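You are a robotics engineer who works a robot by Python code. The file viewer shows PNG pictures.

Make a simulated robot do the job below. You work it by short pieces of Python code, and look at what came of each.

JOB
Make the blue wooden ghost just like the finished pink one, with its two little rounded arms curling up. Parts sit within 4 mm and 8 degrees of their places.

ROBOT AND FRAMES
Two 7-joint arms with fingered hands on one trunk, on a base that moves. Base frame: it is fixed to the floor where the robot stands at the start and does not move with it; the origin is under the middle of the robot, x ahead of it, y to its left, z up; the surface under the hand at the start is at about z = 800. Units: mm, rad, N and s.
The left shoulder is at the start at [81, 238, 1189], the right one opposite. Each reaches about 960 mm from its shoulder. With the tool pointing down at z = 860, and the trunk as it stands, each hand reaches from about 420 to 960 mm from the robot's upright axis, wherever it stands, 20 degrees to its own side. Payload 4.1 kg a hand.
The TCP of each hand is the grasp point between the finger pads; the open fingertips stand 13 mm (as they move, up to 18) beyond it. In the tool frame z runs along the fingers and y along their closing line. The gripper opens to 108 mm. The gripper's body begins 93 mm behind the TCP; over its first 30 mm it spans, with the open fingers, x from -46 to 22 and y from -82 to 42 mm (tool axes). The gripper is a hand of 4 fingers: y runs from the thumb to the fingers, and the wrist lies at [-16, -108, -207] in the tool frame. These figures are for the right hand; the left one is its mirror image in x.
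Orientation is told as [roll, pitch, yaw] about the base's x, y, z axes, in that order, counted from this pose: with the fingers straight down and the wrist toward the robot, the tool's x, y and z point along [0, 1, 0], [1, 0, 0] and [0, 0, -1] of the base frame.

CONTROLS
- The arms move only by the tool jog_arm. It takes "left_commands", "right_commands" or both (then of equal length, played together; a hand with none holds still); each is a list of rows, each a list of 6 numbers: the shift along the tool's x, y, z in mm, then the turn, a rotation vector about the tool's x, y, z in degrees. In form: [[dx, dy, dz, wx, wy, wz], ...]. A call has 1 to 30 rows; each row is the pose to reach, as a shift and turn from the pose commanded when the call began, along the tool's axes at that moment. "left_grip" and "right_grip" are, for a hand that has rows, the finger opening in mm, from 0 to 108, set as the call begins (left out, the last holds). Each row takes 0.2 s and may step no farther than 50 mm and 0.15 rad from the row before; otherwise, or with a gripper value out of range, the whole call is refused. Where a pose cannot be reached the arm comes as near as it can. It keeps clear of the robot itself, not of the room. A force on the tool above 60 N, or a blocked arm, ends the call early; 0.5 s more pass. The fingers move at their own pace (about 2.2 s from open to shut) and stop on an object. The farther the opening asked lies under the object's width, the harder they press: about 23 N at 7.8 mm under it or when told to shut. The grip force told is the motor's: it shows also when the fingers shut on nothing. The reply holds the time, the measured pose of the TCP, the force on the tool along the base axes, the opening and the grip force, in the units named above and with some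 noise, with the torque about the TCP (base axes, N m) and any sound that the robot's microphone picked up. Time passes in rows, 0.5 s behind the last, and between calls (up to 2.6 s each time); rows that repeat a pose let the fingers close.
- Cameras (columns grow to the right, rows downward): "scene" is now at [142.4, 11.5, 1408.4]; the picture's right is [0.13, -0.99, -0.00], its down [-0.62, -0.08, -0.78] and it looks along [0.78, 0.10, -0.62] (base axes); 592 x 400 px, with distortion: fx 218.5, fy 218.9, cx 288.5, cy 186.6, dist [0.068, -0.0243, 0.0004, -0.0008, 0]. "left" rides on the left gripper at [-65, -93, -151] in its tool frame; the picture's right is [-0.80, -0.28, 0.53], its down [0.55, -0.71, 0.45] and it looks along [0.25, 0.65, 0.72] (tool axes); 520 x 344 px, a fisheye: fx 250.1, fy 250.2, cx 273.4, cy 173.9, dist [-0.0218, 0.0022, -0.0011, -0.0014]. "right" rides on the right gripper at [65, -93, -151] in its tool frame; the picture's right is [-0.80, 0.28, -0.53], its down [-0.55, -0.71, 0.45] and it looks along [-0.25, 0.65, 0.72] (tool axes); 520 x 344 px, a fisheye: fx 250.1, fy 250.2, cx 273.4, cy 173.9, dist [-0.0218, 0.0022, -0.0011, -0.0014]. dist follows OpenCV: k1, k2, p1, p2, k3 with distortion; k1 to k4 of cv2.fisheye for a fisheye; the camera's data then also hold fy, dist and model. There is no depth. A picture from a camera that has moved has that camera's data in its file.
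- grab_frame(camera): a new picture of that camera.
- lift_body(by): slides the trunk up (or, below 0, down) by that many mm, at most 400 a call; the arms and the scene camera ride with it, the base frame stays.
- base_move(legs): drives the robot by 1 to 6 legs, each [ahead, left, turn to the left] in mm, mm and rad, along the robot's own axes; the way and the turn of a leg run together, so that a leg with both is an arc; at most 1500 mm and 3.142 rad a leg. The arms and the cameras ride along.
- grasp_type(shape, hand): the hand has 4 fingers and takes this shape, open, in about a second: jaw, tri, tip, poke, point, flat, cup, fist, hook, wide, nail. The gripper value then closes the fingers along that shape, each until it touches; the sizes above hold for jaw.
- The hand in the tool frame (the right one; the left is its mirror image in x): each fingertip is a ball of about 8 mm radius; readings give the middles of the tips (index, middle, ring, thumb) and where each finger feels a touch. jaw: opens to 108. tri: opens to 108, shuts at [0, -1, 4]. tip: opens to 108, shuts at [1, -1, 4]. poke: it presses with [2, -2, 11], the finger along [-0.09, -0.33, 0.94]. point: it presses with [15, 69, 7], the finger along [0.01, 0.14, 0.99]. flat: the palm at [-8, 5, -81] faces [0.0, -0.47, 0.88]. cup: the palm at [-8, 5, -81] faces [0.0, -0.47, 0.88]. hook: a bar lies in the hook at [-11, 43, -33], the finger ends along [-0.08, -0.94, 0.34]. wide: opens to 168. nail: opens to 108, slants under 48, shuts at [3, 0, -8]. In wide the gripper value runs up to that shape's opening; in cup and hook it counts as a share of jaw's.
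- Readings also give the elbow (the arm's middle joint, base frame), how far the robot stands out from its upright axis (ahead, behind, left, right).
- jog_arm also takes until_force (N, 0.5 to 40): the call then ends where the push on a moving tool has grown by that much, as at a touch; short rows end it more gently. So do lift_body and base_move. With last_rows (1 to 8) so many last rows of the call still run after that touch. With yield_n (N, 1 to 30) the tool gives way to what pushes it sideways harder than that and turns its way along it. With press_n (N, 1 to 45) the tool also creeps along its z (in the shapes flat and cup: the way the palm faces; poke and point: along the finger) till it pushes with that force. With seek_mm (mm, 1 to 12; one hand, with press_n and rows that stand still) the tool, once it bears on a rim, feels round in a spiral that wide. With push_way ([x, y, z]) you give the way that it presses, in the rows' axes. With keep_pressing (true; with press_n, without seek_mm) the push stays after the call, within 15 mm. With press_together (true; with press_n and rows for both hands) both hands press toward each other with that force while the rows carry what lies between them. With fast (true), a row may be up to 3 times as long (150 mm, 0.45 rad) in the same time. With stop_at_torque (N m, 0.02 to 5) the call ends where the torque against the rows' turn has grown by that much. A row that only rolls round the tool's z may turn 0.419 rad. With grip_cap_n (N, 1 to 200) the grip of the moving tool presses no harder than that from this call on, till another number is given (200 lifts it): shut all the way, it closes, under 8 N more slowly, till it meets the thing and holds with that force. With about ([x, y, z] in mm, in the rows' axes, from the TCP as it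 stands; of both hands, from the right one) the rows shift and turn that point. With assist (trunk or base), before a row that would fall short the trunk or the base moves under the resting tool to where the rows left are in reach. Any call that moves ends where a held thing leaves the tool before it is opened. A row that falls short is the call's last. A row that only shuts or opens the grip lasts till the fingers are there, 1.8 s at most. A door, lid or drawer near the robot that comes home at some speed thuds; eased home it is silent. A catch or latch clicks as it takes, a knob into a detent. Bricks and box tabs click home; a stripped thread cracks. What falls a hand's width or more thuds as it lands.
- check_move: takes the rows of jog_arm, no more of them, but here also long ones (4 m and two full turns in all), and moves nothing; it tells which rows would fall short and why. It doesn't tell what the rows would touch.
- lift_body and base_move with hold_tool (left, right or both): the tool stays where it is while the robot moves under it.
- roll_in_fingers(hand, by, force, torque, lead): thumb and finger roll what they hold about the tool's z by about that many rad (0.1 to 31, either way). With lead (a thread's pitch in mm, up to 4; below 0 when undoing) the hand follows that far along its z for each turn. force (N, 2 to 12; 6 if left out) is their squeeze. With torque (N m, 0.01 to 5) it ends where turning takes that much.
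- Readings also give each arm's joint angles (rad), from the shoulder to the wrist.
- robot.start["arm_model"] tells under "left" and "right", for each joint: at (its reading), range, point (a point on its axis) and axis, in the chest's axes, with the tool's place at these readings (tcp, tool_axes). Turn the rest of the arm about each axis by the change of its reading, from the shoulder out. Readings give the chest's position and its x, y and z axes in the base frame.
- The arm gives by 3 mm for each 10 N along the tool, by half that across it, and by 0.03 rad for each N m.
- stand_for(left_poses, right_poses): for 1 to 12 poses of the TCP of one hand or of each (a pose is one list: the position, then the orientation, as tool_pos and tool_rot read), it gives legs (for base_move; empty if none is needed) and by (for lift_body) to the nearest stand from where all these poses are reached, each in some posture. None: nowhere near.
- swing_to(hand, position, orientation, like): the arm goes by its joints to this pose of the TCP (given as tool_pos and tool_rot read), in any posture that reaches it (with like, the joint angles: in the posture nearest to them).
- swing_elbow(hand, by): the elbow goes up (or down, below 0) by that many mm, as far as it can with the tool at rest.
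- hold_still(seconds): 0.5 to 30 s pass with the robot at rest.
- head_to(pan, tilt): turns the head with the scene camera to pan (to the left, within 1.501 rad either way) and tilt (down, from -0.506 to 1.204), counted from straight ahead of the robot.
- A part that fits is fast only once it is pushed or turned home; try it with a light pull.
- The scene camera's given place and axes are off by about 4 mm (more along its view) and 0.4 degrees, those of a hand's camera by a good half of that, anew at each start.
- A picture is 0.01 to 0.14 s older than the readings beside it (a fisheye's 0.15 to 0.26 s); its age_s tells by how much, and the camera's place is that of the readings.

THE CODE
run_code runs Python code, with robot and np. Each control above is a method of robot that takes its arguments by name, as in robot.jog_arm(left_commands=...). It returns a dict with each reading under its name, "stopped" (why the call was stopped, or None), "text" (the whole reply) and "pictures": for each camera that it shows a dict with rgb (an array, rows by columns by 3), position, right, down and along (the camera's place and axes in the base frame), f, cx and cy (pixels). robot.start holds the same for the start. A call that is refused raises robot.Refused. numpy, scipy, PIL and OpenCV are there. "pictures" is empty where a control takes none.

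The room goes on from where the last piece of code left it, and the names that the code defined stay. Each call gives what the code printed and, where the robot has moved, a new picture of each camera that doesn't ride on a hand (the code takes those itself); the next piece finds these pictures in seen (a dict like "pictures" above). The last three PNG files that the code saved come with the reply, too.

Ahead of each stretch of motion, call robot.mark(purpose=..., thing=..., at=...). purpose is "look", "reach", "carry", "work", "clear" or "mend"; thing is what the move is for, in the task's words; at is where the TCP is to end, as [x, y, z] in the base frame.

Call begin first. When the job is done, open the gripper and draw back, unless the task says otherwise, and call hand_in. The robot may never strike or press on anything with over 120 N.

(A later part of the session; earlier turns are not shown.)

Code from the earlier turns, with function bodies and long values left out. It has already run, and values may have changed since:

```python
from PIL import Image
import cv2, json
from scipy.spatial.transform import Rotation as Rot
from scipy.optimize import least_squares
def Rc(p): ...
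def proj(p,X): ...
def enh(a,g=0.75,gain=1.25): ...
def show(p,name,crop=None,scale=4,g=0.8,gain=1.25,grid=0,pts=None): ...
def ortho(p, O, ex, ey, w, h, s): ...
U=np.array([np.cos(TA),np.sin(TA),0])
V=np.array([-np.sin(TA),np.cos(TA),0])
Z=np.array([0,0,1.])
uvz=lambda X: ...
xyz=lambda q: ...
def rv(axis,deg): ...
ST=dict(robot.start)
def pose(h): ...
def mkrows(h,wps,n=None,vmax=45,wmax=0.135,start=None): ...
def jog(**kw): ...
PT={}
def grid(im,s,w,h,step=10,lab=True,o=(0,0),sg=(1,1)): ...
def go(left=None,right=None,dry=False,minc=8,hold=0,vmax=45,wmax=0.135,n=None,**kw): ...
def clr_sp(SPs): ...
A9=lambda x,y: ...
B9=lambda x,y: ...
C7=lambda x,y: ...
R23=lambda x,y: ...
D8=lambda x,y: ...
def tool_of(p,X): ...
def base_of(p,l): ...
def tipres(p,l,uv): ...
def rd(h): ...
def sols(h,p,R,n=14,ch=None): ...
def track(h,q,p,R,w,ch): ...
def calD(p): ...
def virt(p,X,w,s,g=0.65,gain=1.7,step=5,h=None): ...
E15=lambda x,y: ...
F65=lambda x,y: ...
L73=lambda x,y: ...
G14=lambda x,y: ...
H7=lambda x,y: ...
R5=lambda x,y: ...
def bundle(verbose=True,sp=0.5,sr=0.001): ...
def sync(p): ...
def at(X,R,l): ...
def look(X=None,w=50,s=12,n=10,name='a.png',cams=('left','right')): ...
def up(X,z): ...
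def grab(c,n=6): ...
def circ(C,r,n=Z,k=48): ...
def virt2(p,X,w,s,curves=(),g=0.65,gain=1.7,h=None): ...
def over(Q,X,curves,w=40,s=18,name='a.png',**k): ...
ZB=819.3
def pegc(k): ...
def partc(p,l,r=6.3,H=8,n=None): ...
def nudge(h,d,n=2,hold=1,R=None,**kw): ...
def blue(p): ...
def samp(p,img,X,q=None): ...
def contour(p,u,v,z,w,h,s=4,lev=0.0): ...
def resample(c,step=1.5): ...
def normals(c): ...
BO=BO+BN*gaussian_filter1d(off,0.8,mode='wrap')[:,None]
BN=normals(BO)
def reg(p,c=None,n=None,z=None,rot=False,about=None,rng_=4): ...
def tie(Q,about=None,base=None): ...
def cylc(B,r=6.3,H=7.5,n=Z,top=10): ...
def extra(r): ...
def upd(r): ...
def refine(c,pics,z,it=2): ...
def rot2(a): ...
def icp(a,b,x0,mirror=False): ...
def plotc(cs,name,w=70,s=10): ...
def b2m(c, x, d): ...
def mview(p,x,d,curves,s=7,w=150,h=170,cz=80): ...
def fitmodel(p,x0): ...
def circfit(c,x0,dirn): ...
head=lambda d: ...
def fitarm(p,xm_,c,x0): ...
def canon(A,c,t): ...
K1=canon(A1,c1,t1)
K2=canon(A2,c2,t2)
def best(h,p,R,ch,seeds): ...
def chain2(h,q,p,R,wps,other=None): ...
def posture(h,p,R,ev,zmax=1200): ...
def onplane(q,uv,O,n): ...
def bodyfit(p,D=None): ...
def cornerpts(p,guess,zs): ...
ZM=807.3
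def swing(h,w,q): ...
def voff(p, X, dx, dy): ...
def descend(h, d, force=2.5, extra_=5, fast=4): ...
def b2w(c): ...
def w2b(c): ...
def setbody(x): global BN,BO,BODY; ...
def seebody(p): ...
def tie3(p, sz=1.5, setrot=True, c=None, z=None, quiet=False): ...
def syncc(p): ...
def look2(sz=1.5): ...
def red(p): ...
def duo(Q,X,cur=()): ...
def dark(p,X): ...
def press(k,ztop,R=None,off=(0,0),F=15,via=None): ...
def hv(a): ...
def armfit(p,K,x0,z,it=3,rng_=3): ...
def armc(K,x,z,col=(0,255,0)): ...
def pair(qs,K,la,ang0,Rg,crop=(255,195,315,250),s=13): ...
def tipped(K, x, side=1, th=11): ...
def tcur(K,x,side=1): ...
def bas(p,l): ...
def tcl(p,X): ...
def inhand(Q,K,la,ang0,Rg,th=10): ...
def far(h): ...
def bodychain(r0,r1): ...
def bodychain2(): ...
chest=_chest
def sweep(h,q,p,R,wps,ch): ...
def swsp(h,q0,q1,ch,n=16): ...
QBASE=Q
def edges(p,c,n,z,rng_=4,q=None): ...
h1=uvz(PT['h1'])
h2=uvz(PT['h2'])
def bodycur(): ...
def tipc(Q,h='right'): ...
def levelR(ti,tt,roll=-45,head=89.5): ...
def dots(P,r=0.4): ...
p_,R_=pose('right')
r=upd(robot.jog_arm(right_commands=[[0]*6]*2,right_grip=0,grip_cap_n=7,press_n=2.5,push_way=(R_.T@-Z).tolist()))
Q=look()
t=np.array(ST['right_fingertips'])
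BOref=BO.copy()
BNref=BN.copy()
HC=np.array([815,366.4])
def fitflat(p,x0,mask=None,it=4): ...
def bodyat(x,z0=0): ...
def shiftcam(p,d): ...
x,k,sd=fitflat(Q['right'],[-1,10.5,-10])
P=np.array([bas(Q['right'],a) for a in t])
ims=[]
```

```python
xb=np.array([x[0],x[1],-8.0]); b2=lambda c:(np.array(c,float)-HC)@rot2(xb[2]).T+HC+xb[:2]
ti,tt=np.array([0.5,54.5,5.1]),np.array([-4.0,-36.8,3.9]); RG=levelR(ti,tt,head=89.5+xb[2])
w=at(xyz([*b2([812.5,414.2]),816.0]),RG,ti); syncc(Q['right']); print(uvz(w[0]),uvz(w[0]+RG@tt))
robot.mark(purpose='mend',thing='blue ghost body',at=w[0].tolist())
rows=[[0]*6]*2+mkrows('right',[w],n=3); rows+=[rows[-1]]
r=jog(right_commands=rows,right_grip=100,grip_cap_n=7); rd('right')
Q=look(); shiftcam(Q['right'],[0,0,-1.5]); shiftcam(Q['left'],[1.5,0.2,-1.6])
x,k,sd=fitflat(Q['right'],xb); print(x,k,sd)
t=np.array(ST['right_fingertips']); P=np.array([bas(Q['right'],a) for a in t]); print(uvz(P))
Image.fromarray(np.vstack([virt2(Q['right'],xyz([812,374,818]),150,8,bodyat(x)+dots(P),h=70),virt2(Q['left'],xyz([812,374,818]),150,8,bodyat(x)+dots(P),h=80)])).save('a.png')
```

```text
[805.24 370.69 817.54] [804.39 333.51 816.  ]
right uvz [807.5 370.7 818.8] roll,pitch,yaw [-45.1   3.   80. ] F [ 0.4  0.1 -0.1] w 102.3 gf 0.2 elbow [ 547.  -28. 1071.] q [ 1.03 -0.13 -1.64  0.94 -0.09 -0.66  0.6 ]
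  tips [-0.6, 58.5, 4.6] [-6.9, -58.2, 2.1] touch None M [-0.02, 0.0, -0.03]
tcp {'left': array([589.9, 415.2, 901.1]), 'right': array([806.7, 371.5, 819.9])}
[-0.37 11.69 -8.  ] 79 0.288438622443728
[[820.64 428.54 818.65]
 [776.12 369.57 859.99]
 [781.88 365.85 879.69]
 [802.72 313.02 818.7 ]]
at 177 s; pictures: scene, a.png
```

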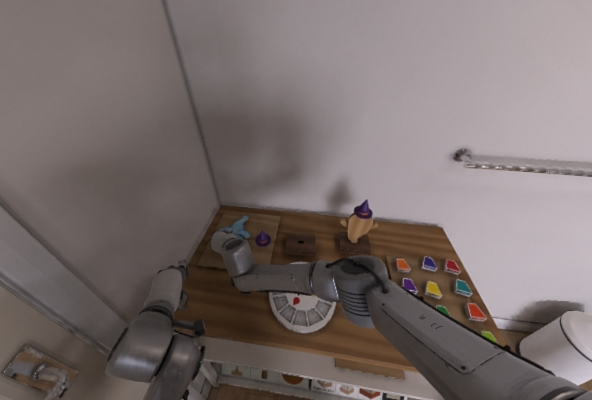

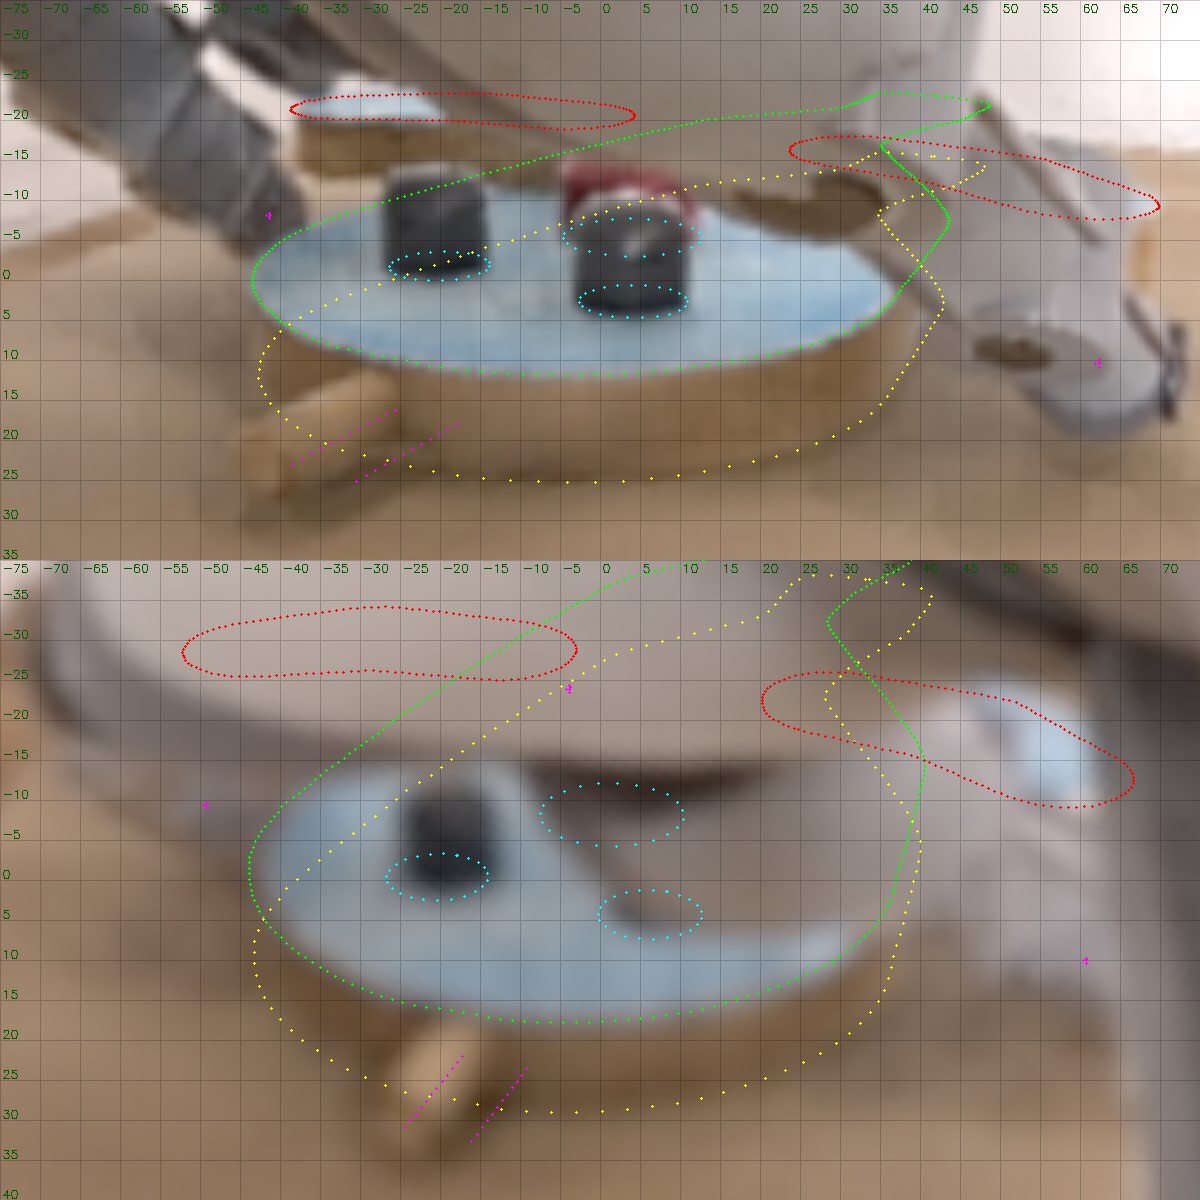

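```python
xb=np.array([x[0],x[1],-8.0]); syncc(Q['right'])
ti,tt=np.array([0.6,46,5.2]),np.array([-5.2,-46,3.4]); RG=levelR(ti,tt,head=89.5+xb[2]); RG=rv(xyz([*hv(xb[2]),0]),-0.5)@RG
w=at(xyz([*b2([812.5,366.4]),816.2]),RG,(ti+tt)/2); print(uvz(w[0]),uvz(w[0]+RG@ti),uvz(w[0]+RG@tt))
rows=mkrows('right',[w],n=2); rows+=[rows[-1]]*2
r=jog(right_commands=rows,right_grip=92,grip_cap_n=7); rd('right')
Q=look(); shiftcam(Q['right'],[0,0,-1.5]); shiftcam(Q['left'],[1.5,0.2,-1.6])
x,k,sd=fitflat(Q['right'],xb); print(x,k,sd)
t=np.array(ST['right_fingertips']); P=np.array([bas(Q['right'],a) for a in t]); print(uvz(P))
Image.fromarray(np.vstack([virt2(Q['right'],xyz([812,374,818]),150,8,bodyat(x)+dots(P),h=70),virt2(Q['left'],xyz([812,374,818]),150,8,bodyat(x)+dots(P),h=80)])).save('a.png')
```

```text
[807.55 379.21 817.59] [818.97 424.03 815.8 ] [805.35 332.85 816.6 ]
right uvz [808.3 380.  816.4] roll,pitch,yaw [-45.3   2.5  80.1] F [ 0.7 -0.8  1.2] w 94.1 gf 7.5 elbow [ 551.  -14. 1082.] q [ 1.08 -0.16 -1.7   0.89 -0.06 -0.64  0.65]
  tips [0.1, 47.1, 6.6] [-5.5, -47.2, 4.2] touch [[0.6, 41.3, 4.5], None, None, [-2.9, -45.9, 8.0]] M [-0.08, 0.01, -0.02]
tcp {'left': array([589.7, 415.3, 901. ]), 'right': array([807.1, 378.9, 817.7])}
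[-2.34 11.77 -8.  ] 59 0.32401206187075726
[[819.95 424.59 813.49]
 [773.54 379.23 862.03]
 [778.65 374.12 881.48]
 [805.53 331.22 815.13]]
at 178 s; pictures: scene, a.png
```

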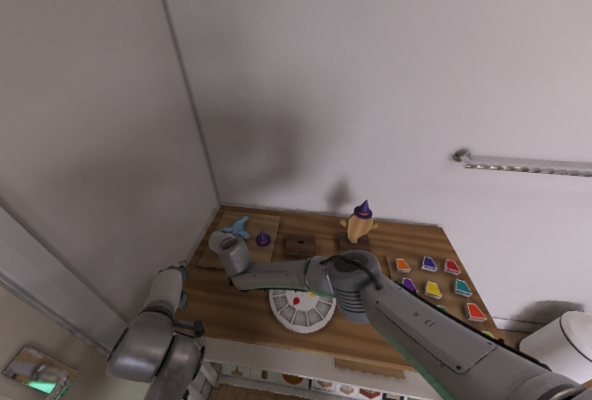

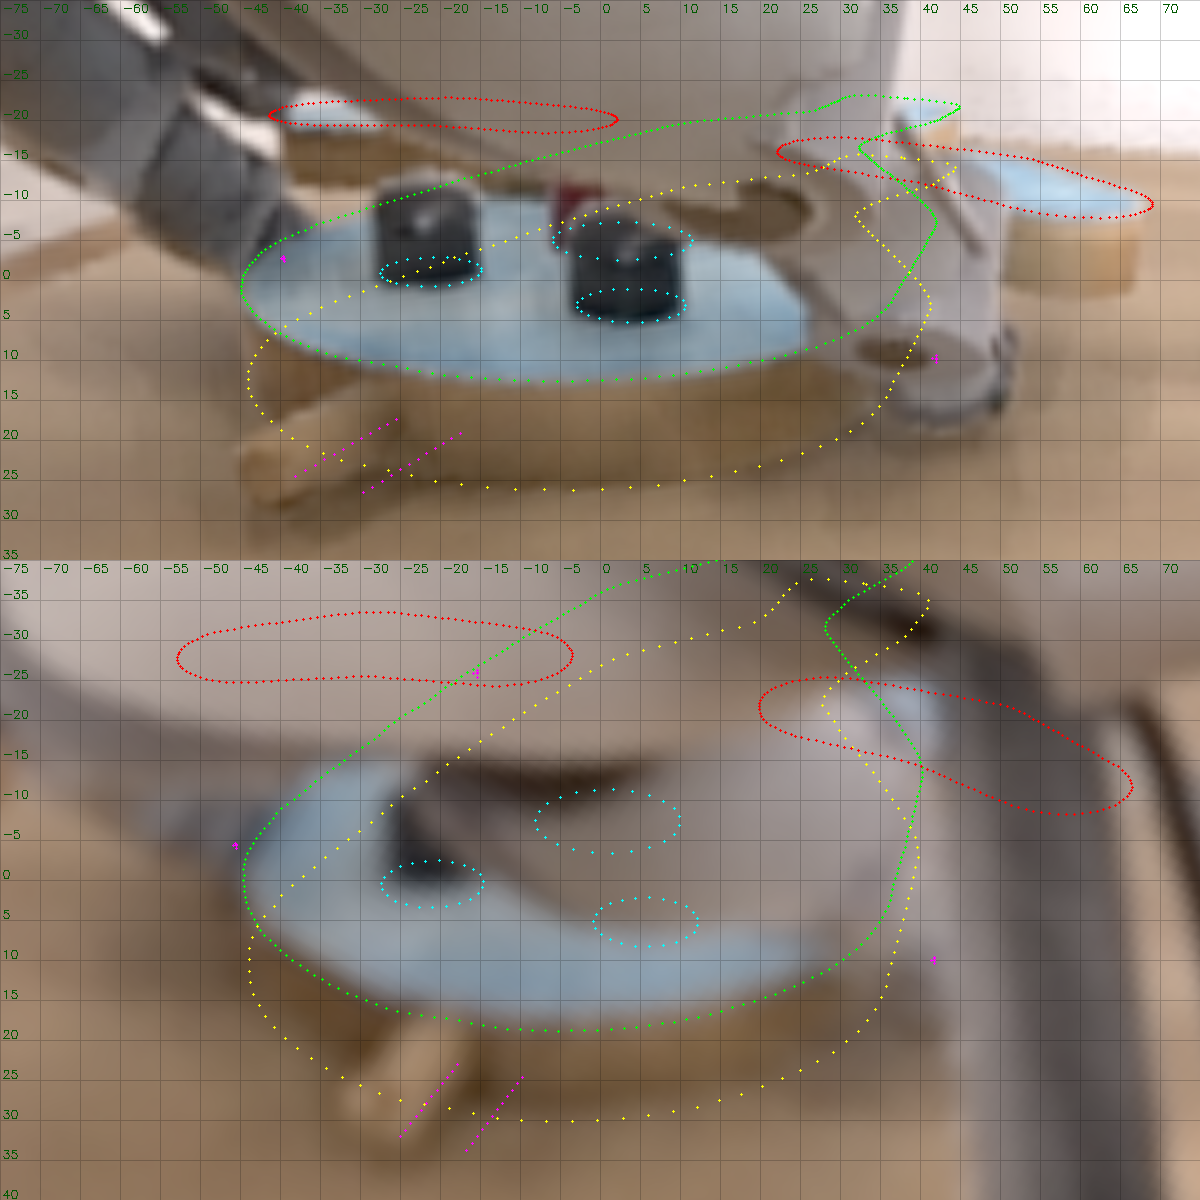

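```python
robot.mark(purpose='carry',thing='blue ghost body',at=xyz([832,114,940]).tolist())
r=jog(right_commands=[[0]*6]*2,right_grip=0,grip_cap_n=7); rd('right')
nudge('right',Z*16+U*1,n=3,hold=1)
Q=look(); shiftcam(Q['right'],[0,0,-1]); shiftcam(Q['left'],[1.5,0.2,-1.6])
t=np.array(ST['right_fingertips']); P=np.array([bas(Q['right'],a) for a in t]); print(uvz(P))
Image.fromarray(np.vstack([virt2(Q['right'],xyz([812,374,828]),150,8,bodyat(x)[:2]+dots(P),h=80),virt2(Q['left'],xyz([812,374,828]),150,8,bodyat(x)[:2]+dots(P),h=80)])).save('a.png')
```

```text
right uvz [808.2 379.9 816.3] roll,pitch,yaw [-45.3   2.4  80.1] F [ 1.2 -1.2  0.7] w 89.1 gf 6.6 elbow [ 551.  -14. 1082.] q [ 1.08 -0.16 -1.7   0.89 -0.06 -0.64  0.65]
  tips [0.0, 45.4, 6.3] [-4.7, -46.1, 3.8] touch [[-0.4, 39.9, 5.2], None, None, [-4.0, -44.2, 7.4]] M [-0.07, 0.04, -0.03]
right uvz [808.4 380.2 834. ] roll,pitch,yaw [-45.1   2.5  80.1] F [-0.1  0.4 -0.6] w 78.2 gf 7.4 elbow [ 560.  -21. 1097.] q [ 1.13 -0.13 -1.72  0.97 -0.01 -0.68  0.68]
  tips [0.3, 45.1, 4.8] [-4.6, -46.5, 2.9] touch [[0.0, 39.5, 4.6], None, None, [-3.9, -40.2, 3.1]] M [0.02, 0.04, 0.0]
tcp {'left': array([589.9, 415.3, 901.2]), 'right': array([808.2, 378.9, 835.7])}
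[[819.33 422.84 833.12]
 [769.65 380.1  885.08]
 [775.56 376.59 903.41]
 [805.23 332.19 833.9 ]]
at 180 s; pictures: scene, a.png
```

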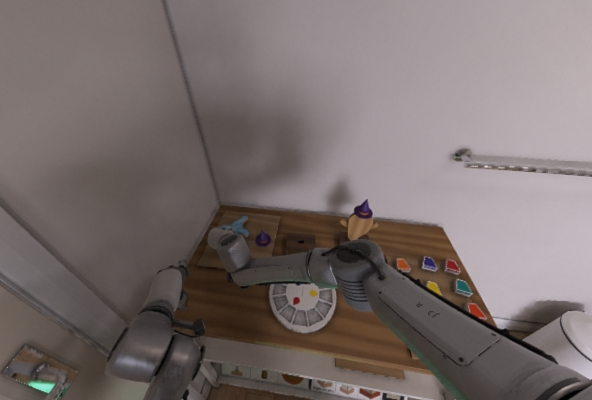

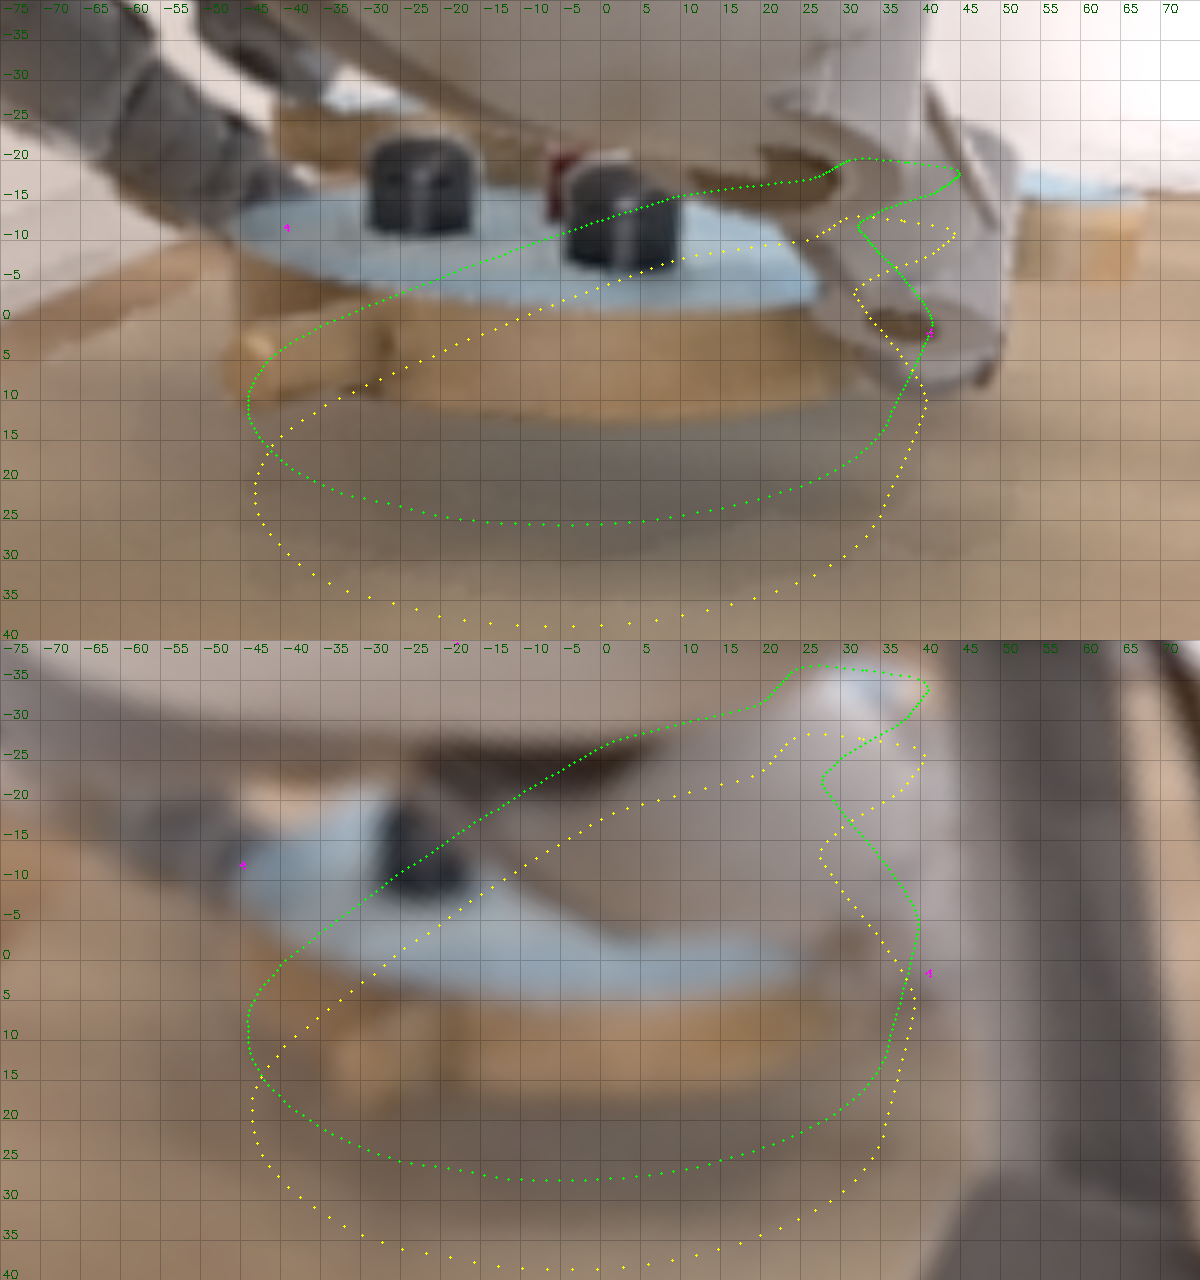

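```python
LC=np.array([-2.0,-0.4,3.8]); p_,R_=pose('right'); RG=R_.copy(); C0=uvz(p_+R_@LC); print(C0)
cdir=xyz([*hv(81.5),0]); fw=hv(-8.5)
def A(f,z,roll,yaw=0,dv=0): return at(xyz([C0[0]+fw[0]*f,C0[1]+fw[1]*f+dv,z]),rv(Z,yaw)@rv(cdir,roll)@RG,LC)
WP=[A(8,865,0),A(22,895,2),A(25,925,14),A(20,950,22,0,-6)]
ch=chest(); q_=np.array(ST['right_joint angles'])
_=chain2('right',q_,p_,R_,[('lift',WP)])
go(right=WP,vmax=18,wmax=0.06,hold=2)
Q=look()
show(Q['left'],'a.png',(290,0,470,180),5); show(Q['right'],'b.png',(150,100,400,344),4)
```

```text
[812.19 377.84 834.46]
lift err 0.0 0.0 [ 1.46  0.04 -1.61  1.21  0.85 -0.64  0.37] [ 624.  -42. 1222.] {} (69, 'wrist', 'hand', 0)
right 14 rows {'lwall': (83, 'fing', 0), 'bwall': (179, 'fing', 13), 'table': (59, 'fing', 0), 'lever': (273, 'wrist', 0), 'model': (191, 'fore', 6)} maxerr 0.0 0.0 q [ 1.46  0.04 -1.61  1.21  0.85 -0.64  0.37] elbow [ 624.  -42. 1222.]
arms (np.float64(69.42080988750047), 'hand', 'wrist', 0)
right uvz [828.9 369.7 951.2] roll,pitch,yaw [-23.4   1.8  79.3] F [-0.5  0.3 -0.9] w 77.6 gf 6.9 elbow [ 626.  -43. 1227.] q [ 1.48  0.05 -1.65  1.23  0.83 -0.62  0.42]
  tips [[0.0, 46.2, 5.3], [-9.0, -3.4, -62.7], [-26.6, -5.0, -71.1], [-4.6, -46.5, 2.9]]
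tcp {'left': array([589.9, 415.2, 901. ]), 'right': array([829.2, 368.9, 951.7])}
at 184 s; pictures: scene, a.png, b.png
```

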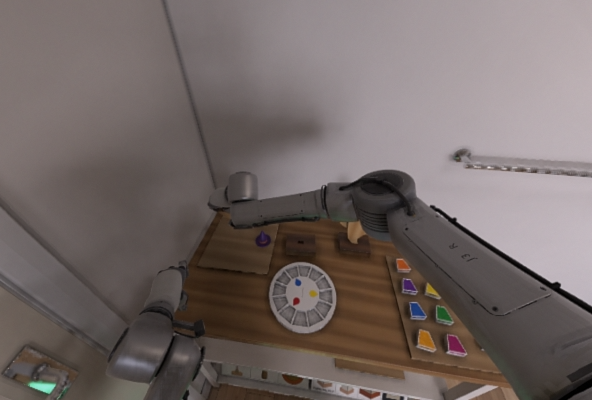

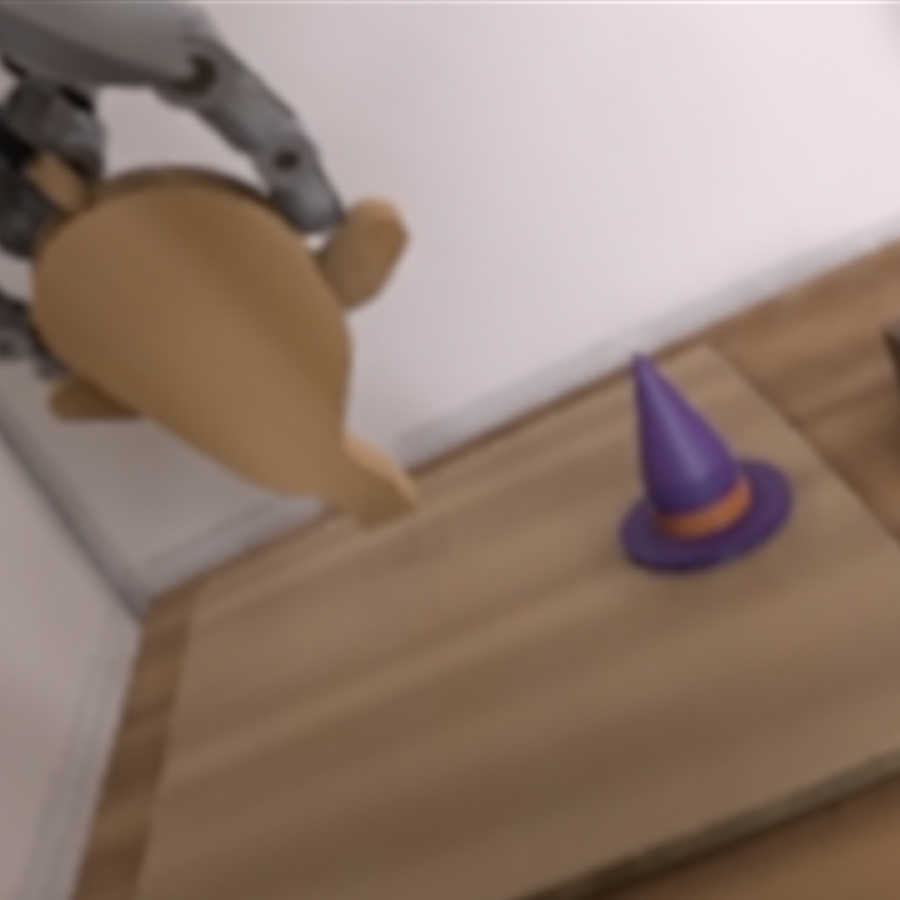

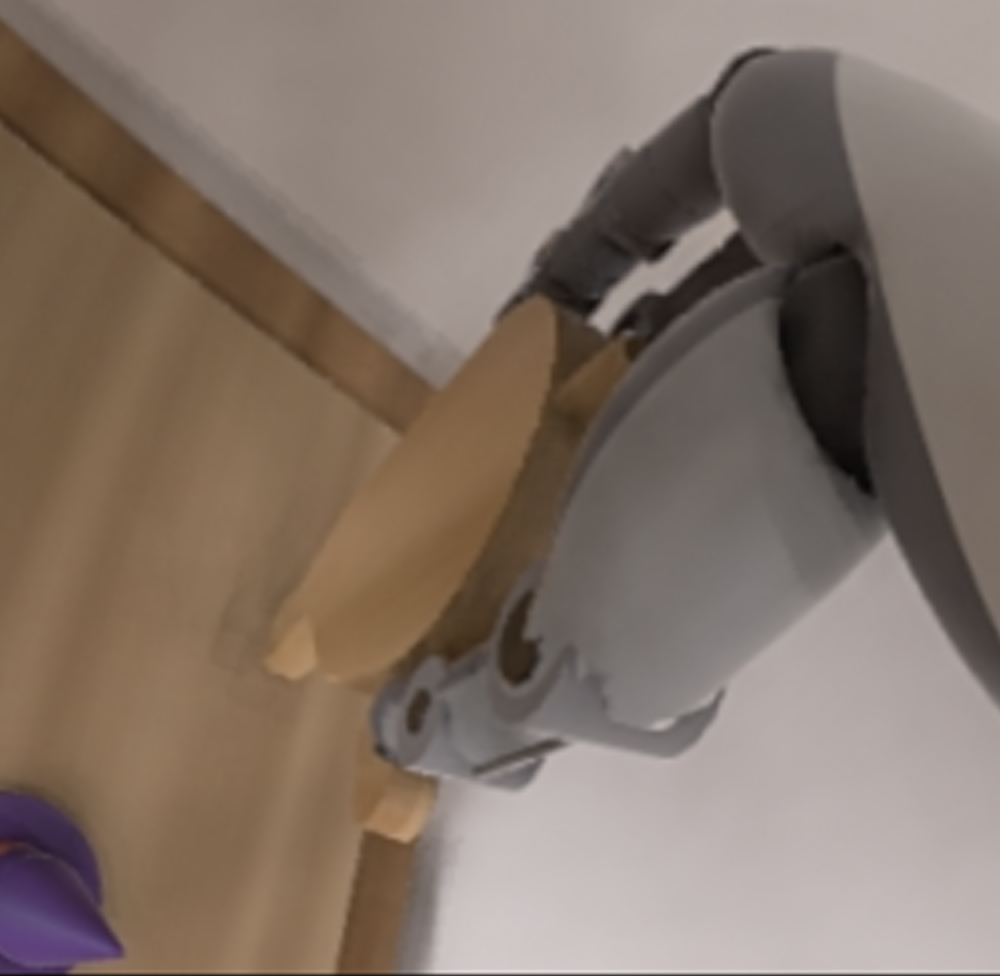

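```python
XC=np.array([812.5,366.4,815.5])
DOW=np.array([766,366.4,813.3])
def bpts(pose_,P):  # body (flat reference frame, uvz) -> base
    C,Rb=pose_; return C+xyz(np.atleast_2d(P)-XC)@Rb.T
def bcur(pose_,step=1):
    f=lambda c,z:bpts(pose_,np.c_[c,np.full(len(c),z)])
    return [(f(BOref[::step],ZB),(0,255,0)),(f(BOref[::step],ZM),(255,255,0)),(f((K1@rot2(110).T+h1[:2])[::2],ZB),(255,0,0)),(f((K2@rot2(250).T+h2[:2])[::2],ZB),(255,0,0))]
def lab(p):
    if 'lab' not in p: p['lab']=cv2.GaussianBlur(np.log(p['rgb'].astype(np.float32)+8),(0,0),0.5)
    return p['lab']
def sil(p,q,pose_,mask=None):
    # silhouette and near-edge points of the slab, with outward image normals
    C,Rb=pose_; out=[]; nz=Rb@Z; N=xyz(np.c_[BNref,np.zeros(len(BNref))])@Rb.T
    for z,sg in((ZM,-1),(ZB,1)):
        P3=np.c_[BOref,np.full(len(BOref),z)]; X=bpts(pose_,P3); d=q['position']-X; d/=np.linalg.norm(d,axis=1)[:,None]
        fv=(d@nz)*sg; sv=(d*N).sum(1); m=((fv>0.05)|(sv>0.05))
        if mask is not None: m&=mask(P3)
        Tn=np.cross(N,nz); a=proj(q,X); b=proj(q,X+Tn*0.5); t=b-a; t/=np.linalg.norm(t,axis=1)[:,None]; n=np.c_[t[:,1],-t[:,0]]
        out.append((P3[m],n[m],((fv>0)!=(sv>0))[m]))
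    return [np.concatenate(x) for x in zip(*out)]
def findedge(p,uv,n,r=2.5):
    t=np.arange(-r-1,r+1.01,0.25); L=lab(p); g=uv[:,None]+n[:,None]*t[None,:,None]
    s=cv2.remap(L,g[...,0].astype(np.float32),g[...,1].astype(np.float32),cv2.INTER_CUBIC); s=np.exp(s)
    d=np.linalg.norm(s[:,6:]-s[:,:-6],axis=2)/np.linalg.norm(s[:,3:-3],axis=2); tt_=t[3:-3]; j=d.argmax(1); ok=(j>0)&(j<len(tt_)-1); j=np.clip(j,1,len(tt_)-2); i=np.arange(len(j))
    a,b,c=d[i,j-1],d[i,j],d[i,j+1]; return tt_[j]+0.25*0.5*(a-c)/np.minimum(a-2*b+c,-1e-6),np.where(ok,b,0)
def mv(pose_,x): return (pose_[0]+xyz(x[:3]),Rot.from_rotvec(xyz(np.radians(x[3:6]))).as_matrix()@pose_[1])
def fitbody(Q,pose0,masks,sig=(1.5,1.5,1.5,3,10,3),cs=3,it=5,r0=4,thr=0.05):
    x=np.zeros(9); qs={c:calD(Q[c]) for c in masks}
    def cam(c,x):
        q=dict(qs[c]); 
        if c=='left': q['position']=q['position']+xyz(x[6:9])
        return q
    for k in range(it):
        obs={}
        for c in masks:
            q=cam(c,x); P3,n,s=sil(Q[c],q,mv(pose0,x),masks[c]); uv=proj(q,bpts(mv(pose0,x),P3)); e,w=findedge(Q[c],uv,n,r=max(r0-k,1.5)); m=(w>thr)&s
            obs[c]=(P3[m],n[m],uv[m]+n[m]*e[m,None])
        f=lambda x:np.concatenate([((proj(cam(c,x),bpts(mv(pose0,x),o[0]))-o[2])*o[1]).sum(1)/0.6 for c,o in obs.items()]+[x[:6]/np.array(sig),x[6:]/cs])
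        s_=least_squares(f,x,loss='cauchy',f_scale=0.7); x=s_.x
    print('fit',x.round(2),{c:len(o[0]) for c,o in obs.items()},'med',np.median(np.abs(s_.fun))*.6)
    return mv(pose0,x),x,obs
def bang(pose_):
    Rb=pose_[1]; a=uvz(Rb@xyz([*hv(-0.62),0])); n=uvz(Rb@Z)
    print('tab dir',a.round(3),'lean fwd %.1f left %.1f'%(np.degrees(np.arctan2(a[0],-a[2])),np.degrees(np.arctan2(a[1],-a[2]))),'face heading %.1f'%np.degrees(np.arctan2(n[1],n[0])),'contact',uvz(pose_[0]).round(1),'tab end',uvz(bpts(pose_,TAB)[0]).round(1))
m=BOref[:,0]>925; print(BOref[m][::2].round(1).tolist())
TAB=np.array([947.5,364.6,813.3])
pr=Q['right']; Rrel=pr['R']@RG.T
ims=[]
for th in(33,39):
    ps=(bas(pr,LC),Rrel@rv(cdir,th)@rv(Z,-8)); bang(ps)
    ims.append(np.hstack([virt2(Q[c],xyz([860,368,900]),200,4,bcur(ps)) for c in Q]))
Image.fromarray(np.vstack(ims)).save('a.png')
```

```text
[[947.5, 365.6], [947.4, 368.5], [947.2, 371.4], [946.4, 374.1], [944.0, 375.8], [941.1, 376.2], [938.2, 376.2], [935.2, 376.2], [932.1, 376.2], [929.1, 376.4], [926.0, 377.2], [927.3, 353.5], [930.3, 353.2], [933.3, 353.2], [936.3, 353.1], [939.3, 353.1], [942.6, 353.2], [945.7, 354.6], [947.2, 357.6], [947.5, 360.6], [947.6, 363.5]]
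tab dir [ 0.57 -0.09 -0.82] lean fwd 34.9 left -6.0 face heading -8.4 contact [832.4 368.  949. ] tab end [907.6 356.3 837.4]
tab dir [ 0.48 -0.07 -0.87] lean fwd 28.9 left -4.8 face heading -8.4 contact [832.4 368.  949. ] tab end [895.6 358.  830.1]
at 184 s; pictures: a.png
```

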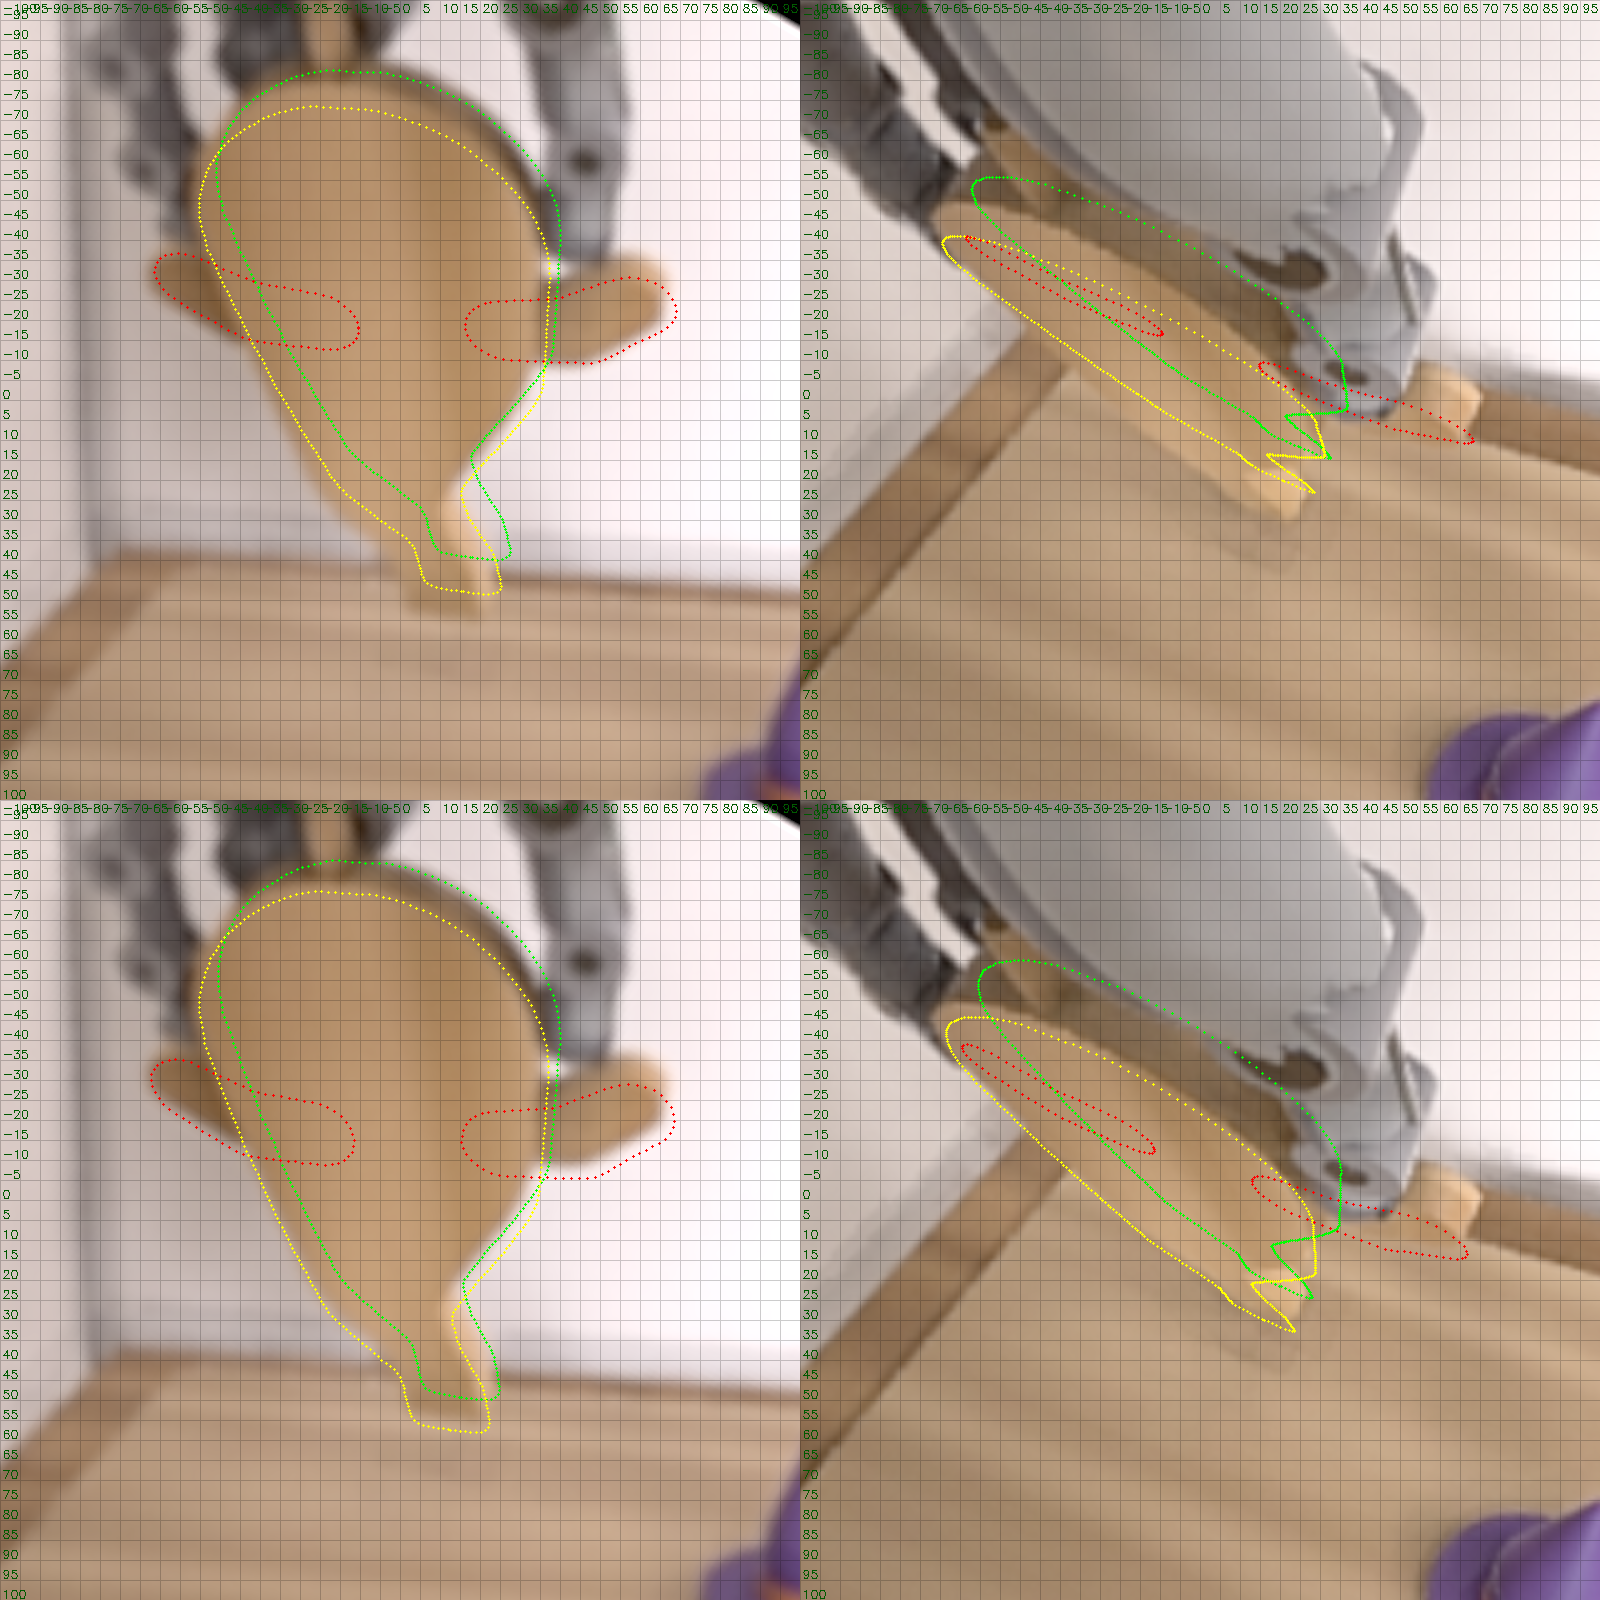

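```python
ps0=(bas(pr,LC)+xyz([1.5,0,1.5]),Rrel@rv(cdir,39)@rv(Z,-8))
allm=lambda P:np.ones(len(P),bool)
ps,xx,obs=fitbody(Q,ps0,{'left':allm,'right':lambda P:(P[:,2]<810)|(P[:,0]>900)},it=6); bang(ps)
QL=dict(Q['left']); QL['D']=np.r_[Rc(QL).T@xyz(xx[6:9]),0,0,0]
Image.fromarray(np.hstack([virt2(p,xyz([860,368,900]),200,4,bcur(ps)) for p in (QL,Q['right'])])).save('a.png')
def inh(pr,ps): return (tcl(pr,ps[0]),pr['R'].T@ps[1])
def outh(pr,ih): return (bas(pr,ih[0]),pr['R']@ih[1])
IH=inh(pr,ps); print(IH[0])
```

```text
fit [-0.41  3.56  0.68 -0.3   0.18 -0.59 -9.23 -1.18  1.79] {'left': 255, 'right': 146} med 0.20336920814027265
tab dir [ 0.48 -0.08 -0.87] lean fwd 28.7 left -5.4 face heading -8.8 contact [833.5 371.6 951.1] tab end [896.2 360.3 832.1]
[-3.19  3.37  2.06]
at 184 s; pictures: a.png
```

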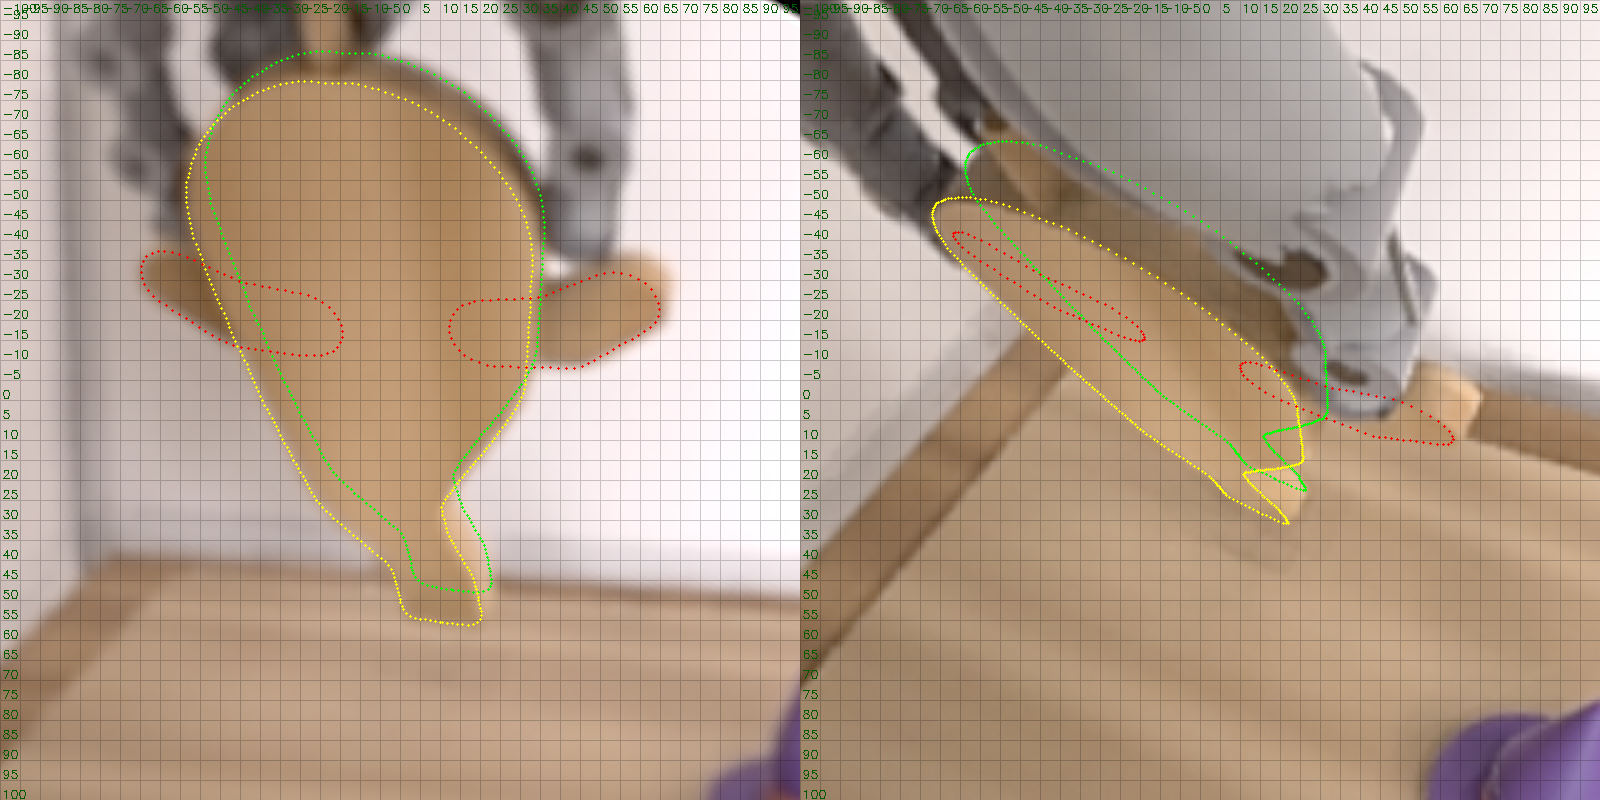

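```python
def topv(p,u,v,z,w,h,s,step=5,g=0.6,gain=2.0): return grid(enh(ortho(calD(p),xyz([u,v,z]),-V,-U,w,h,s),g,gain),s,w,h,step,o=(v,u),sg=(-1,-1))
Image.fromarray(np.hstack([topv(QBASE[c],832,114,826.8,140,110,5.6,10) for c in('right','left')])).save('a.png')
Image.fromarray(np.hstack([topv(QBASE[c],832,114,826.8,40,30,19,5) for c in('right','left')])).save('b.png')
print([uvz(QBASE[c]['position']) for c in QBASE])
```

```text
[array([ 631.01,  196.25, 1019.  ]), array([656.2 ,  51.63, 997.2 ])]
at 184 s; pictures: a.png, b.png
```

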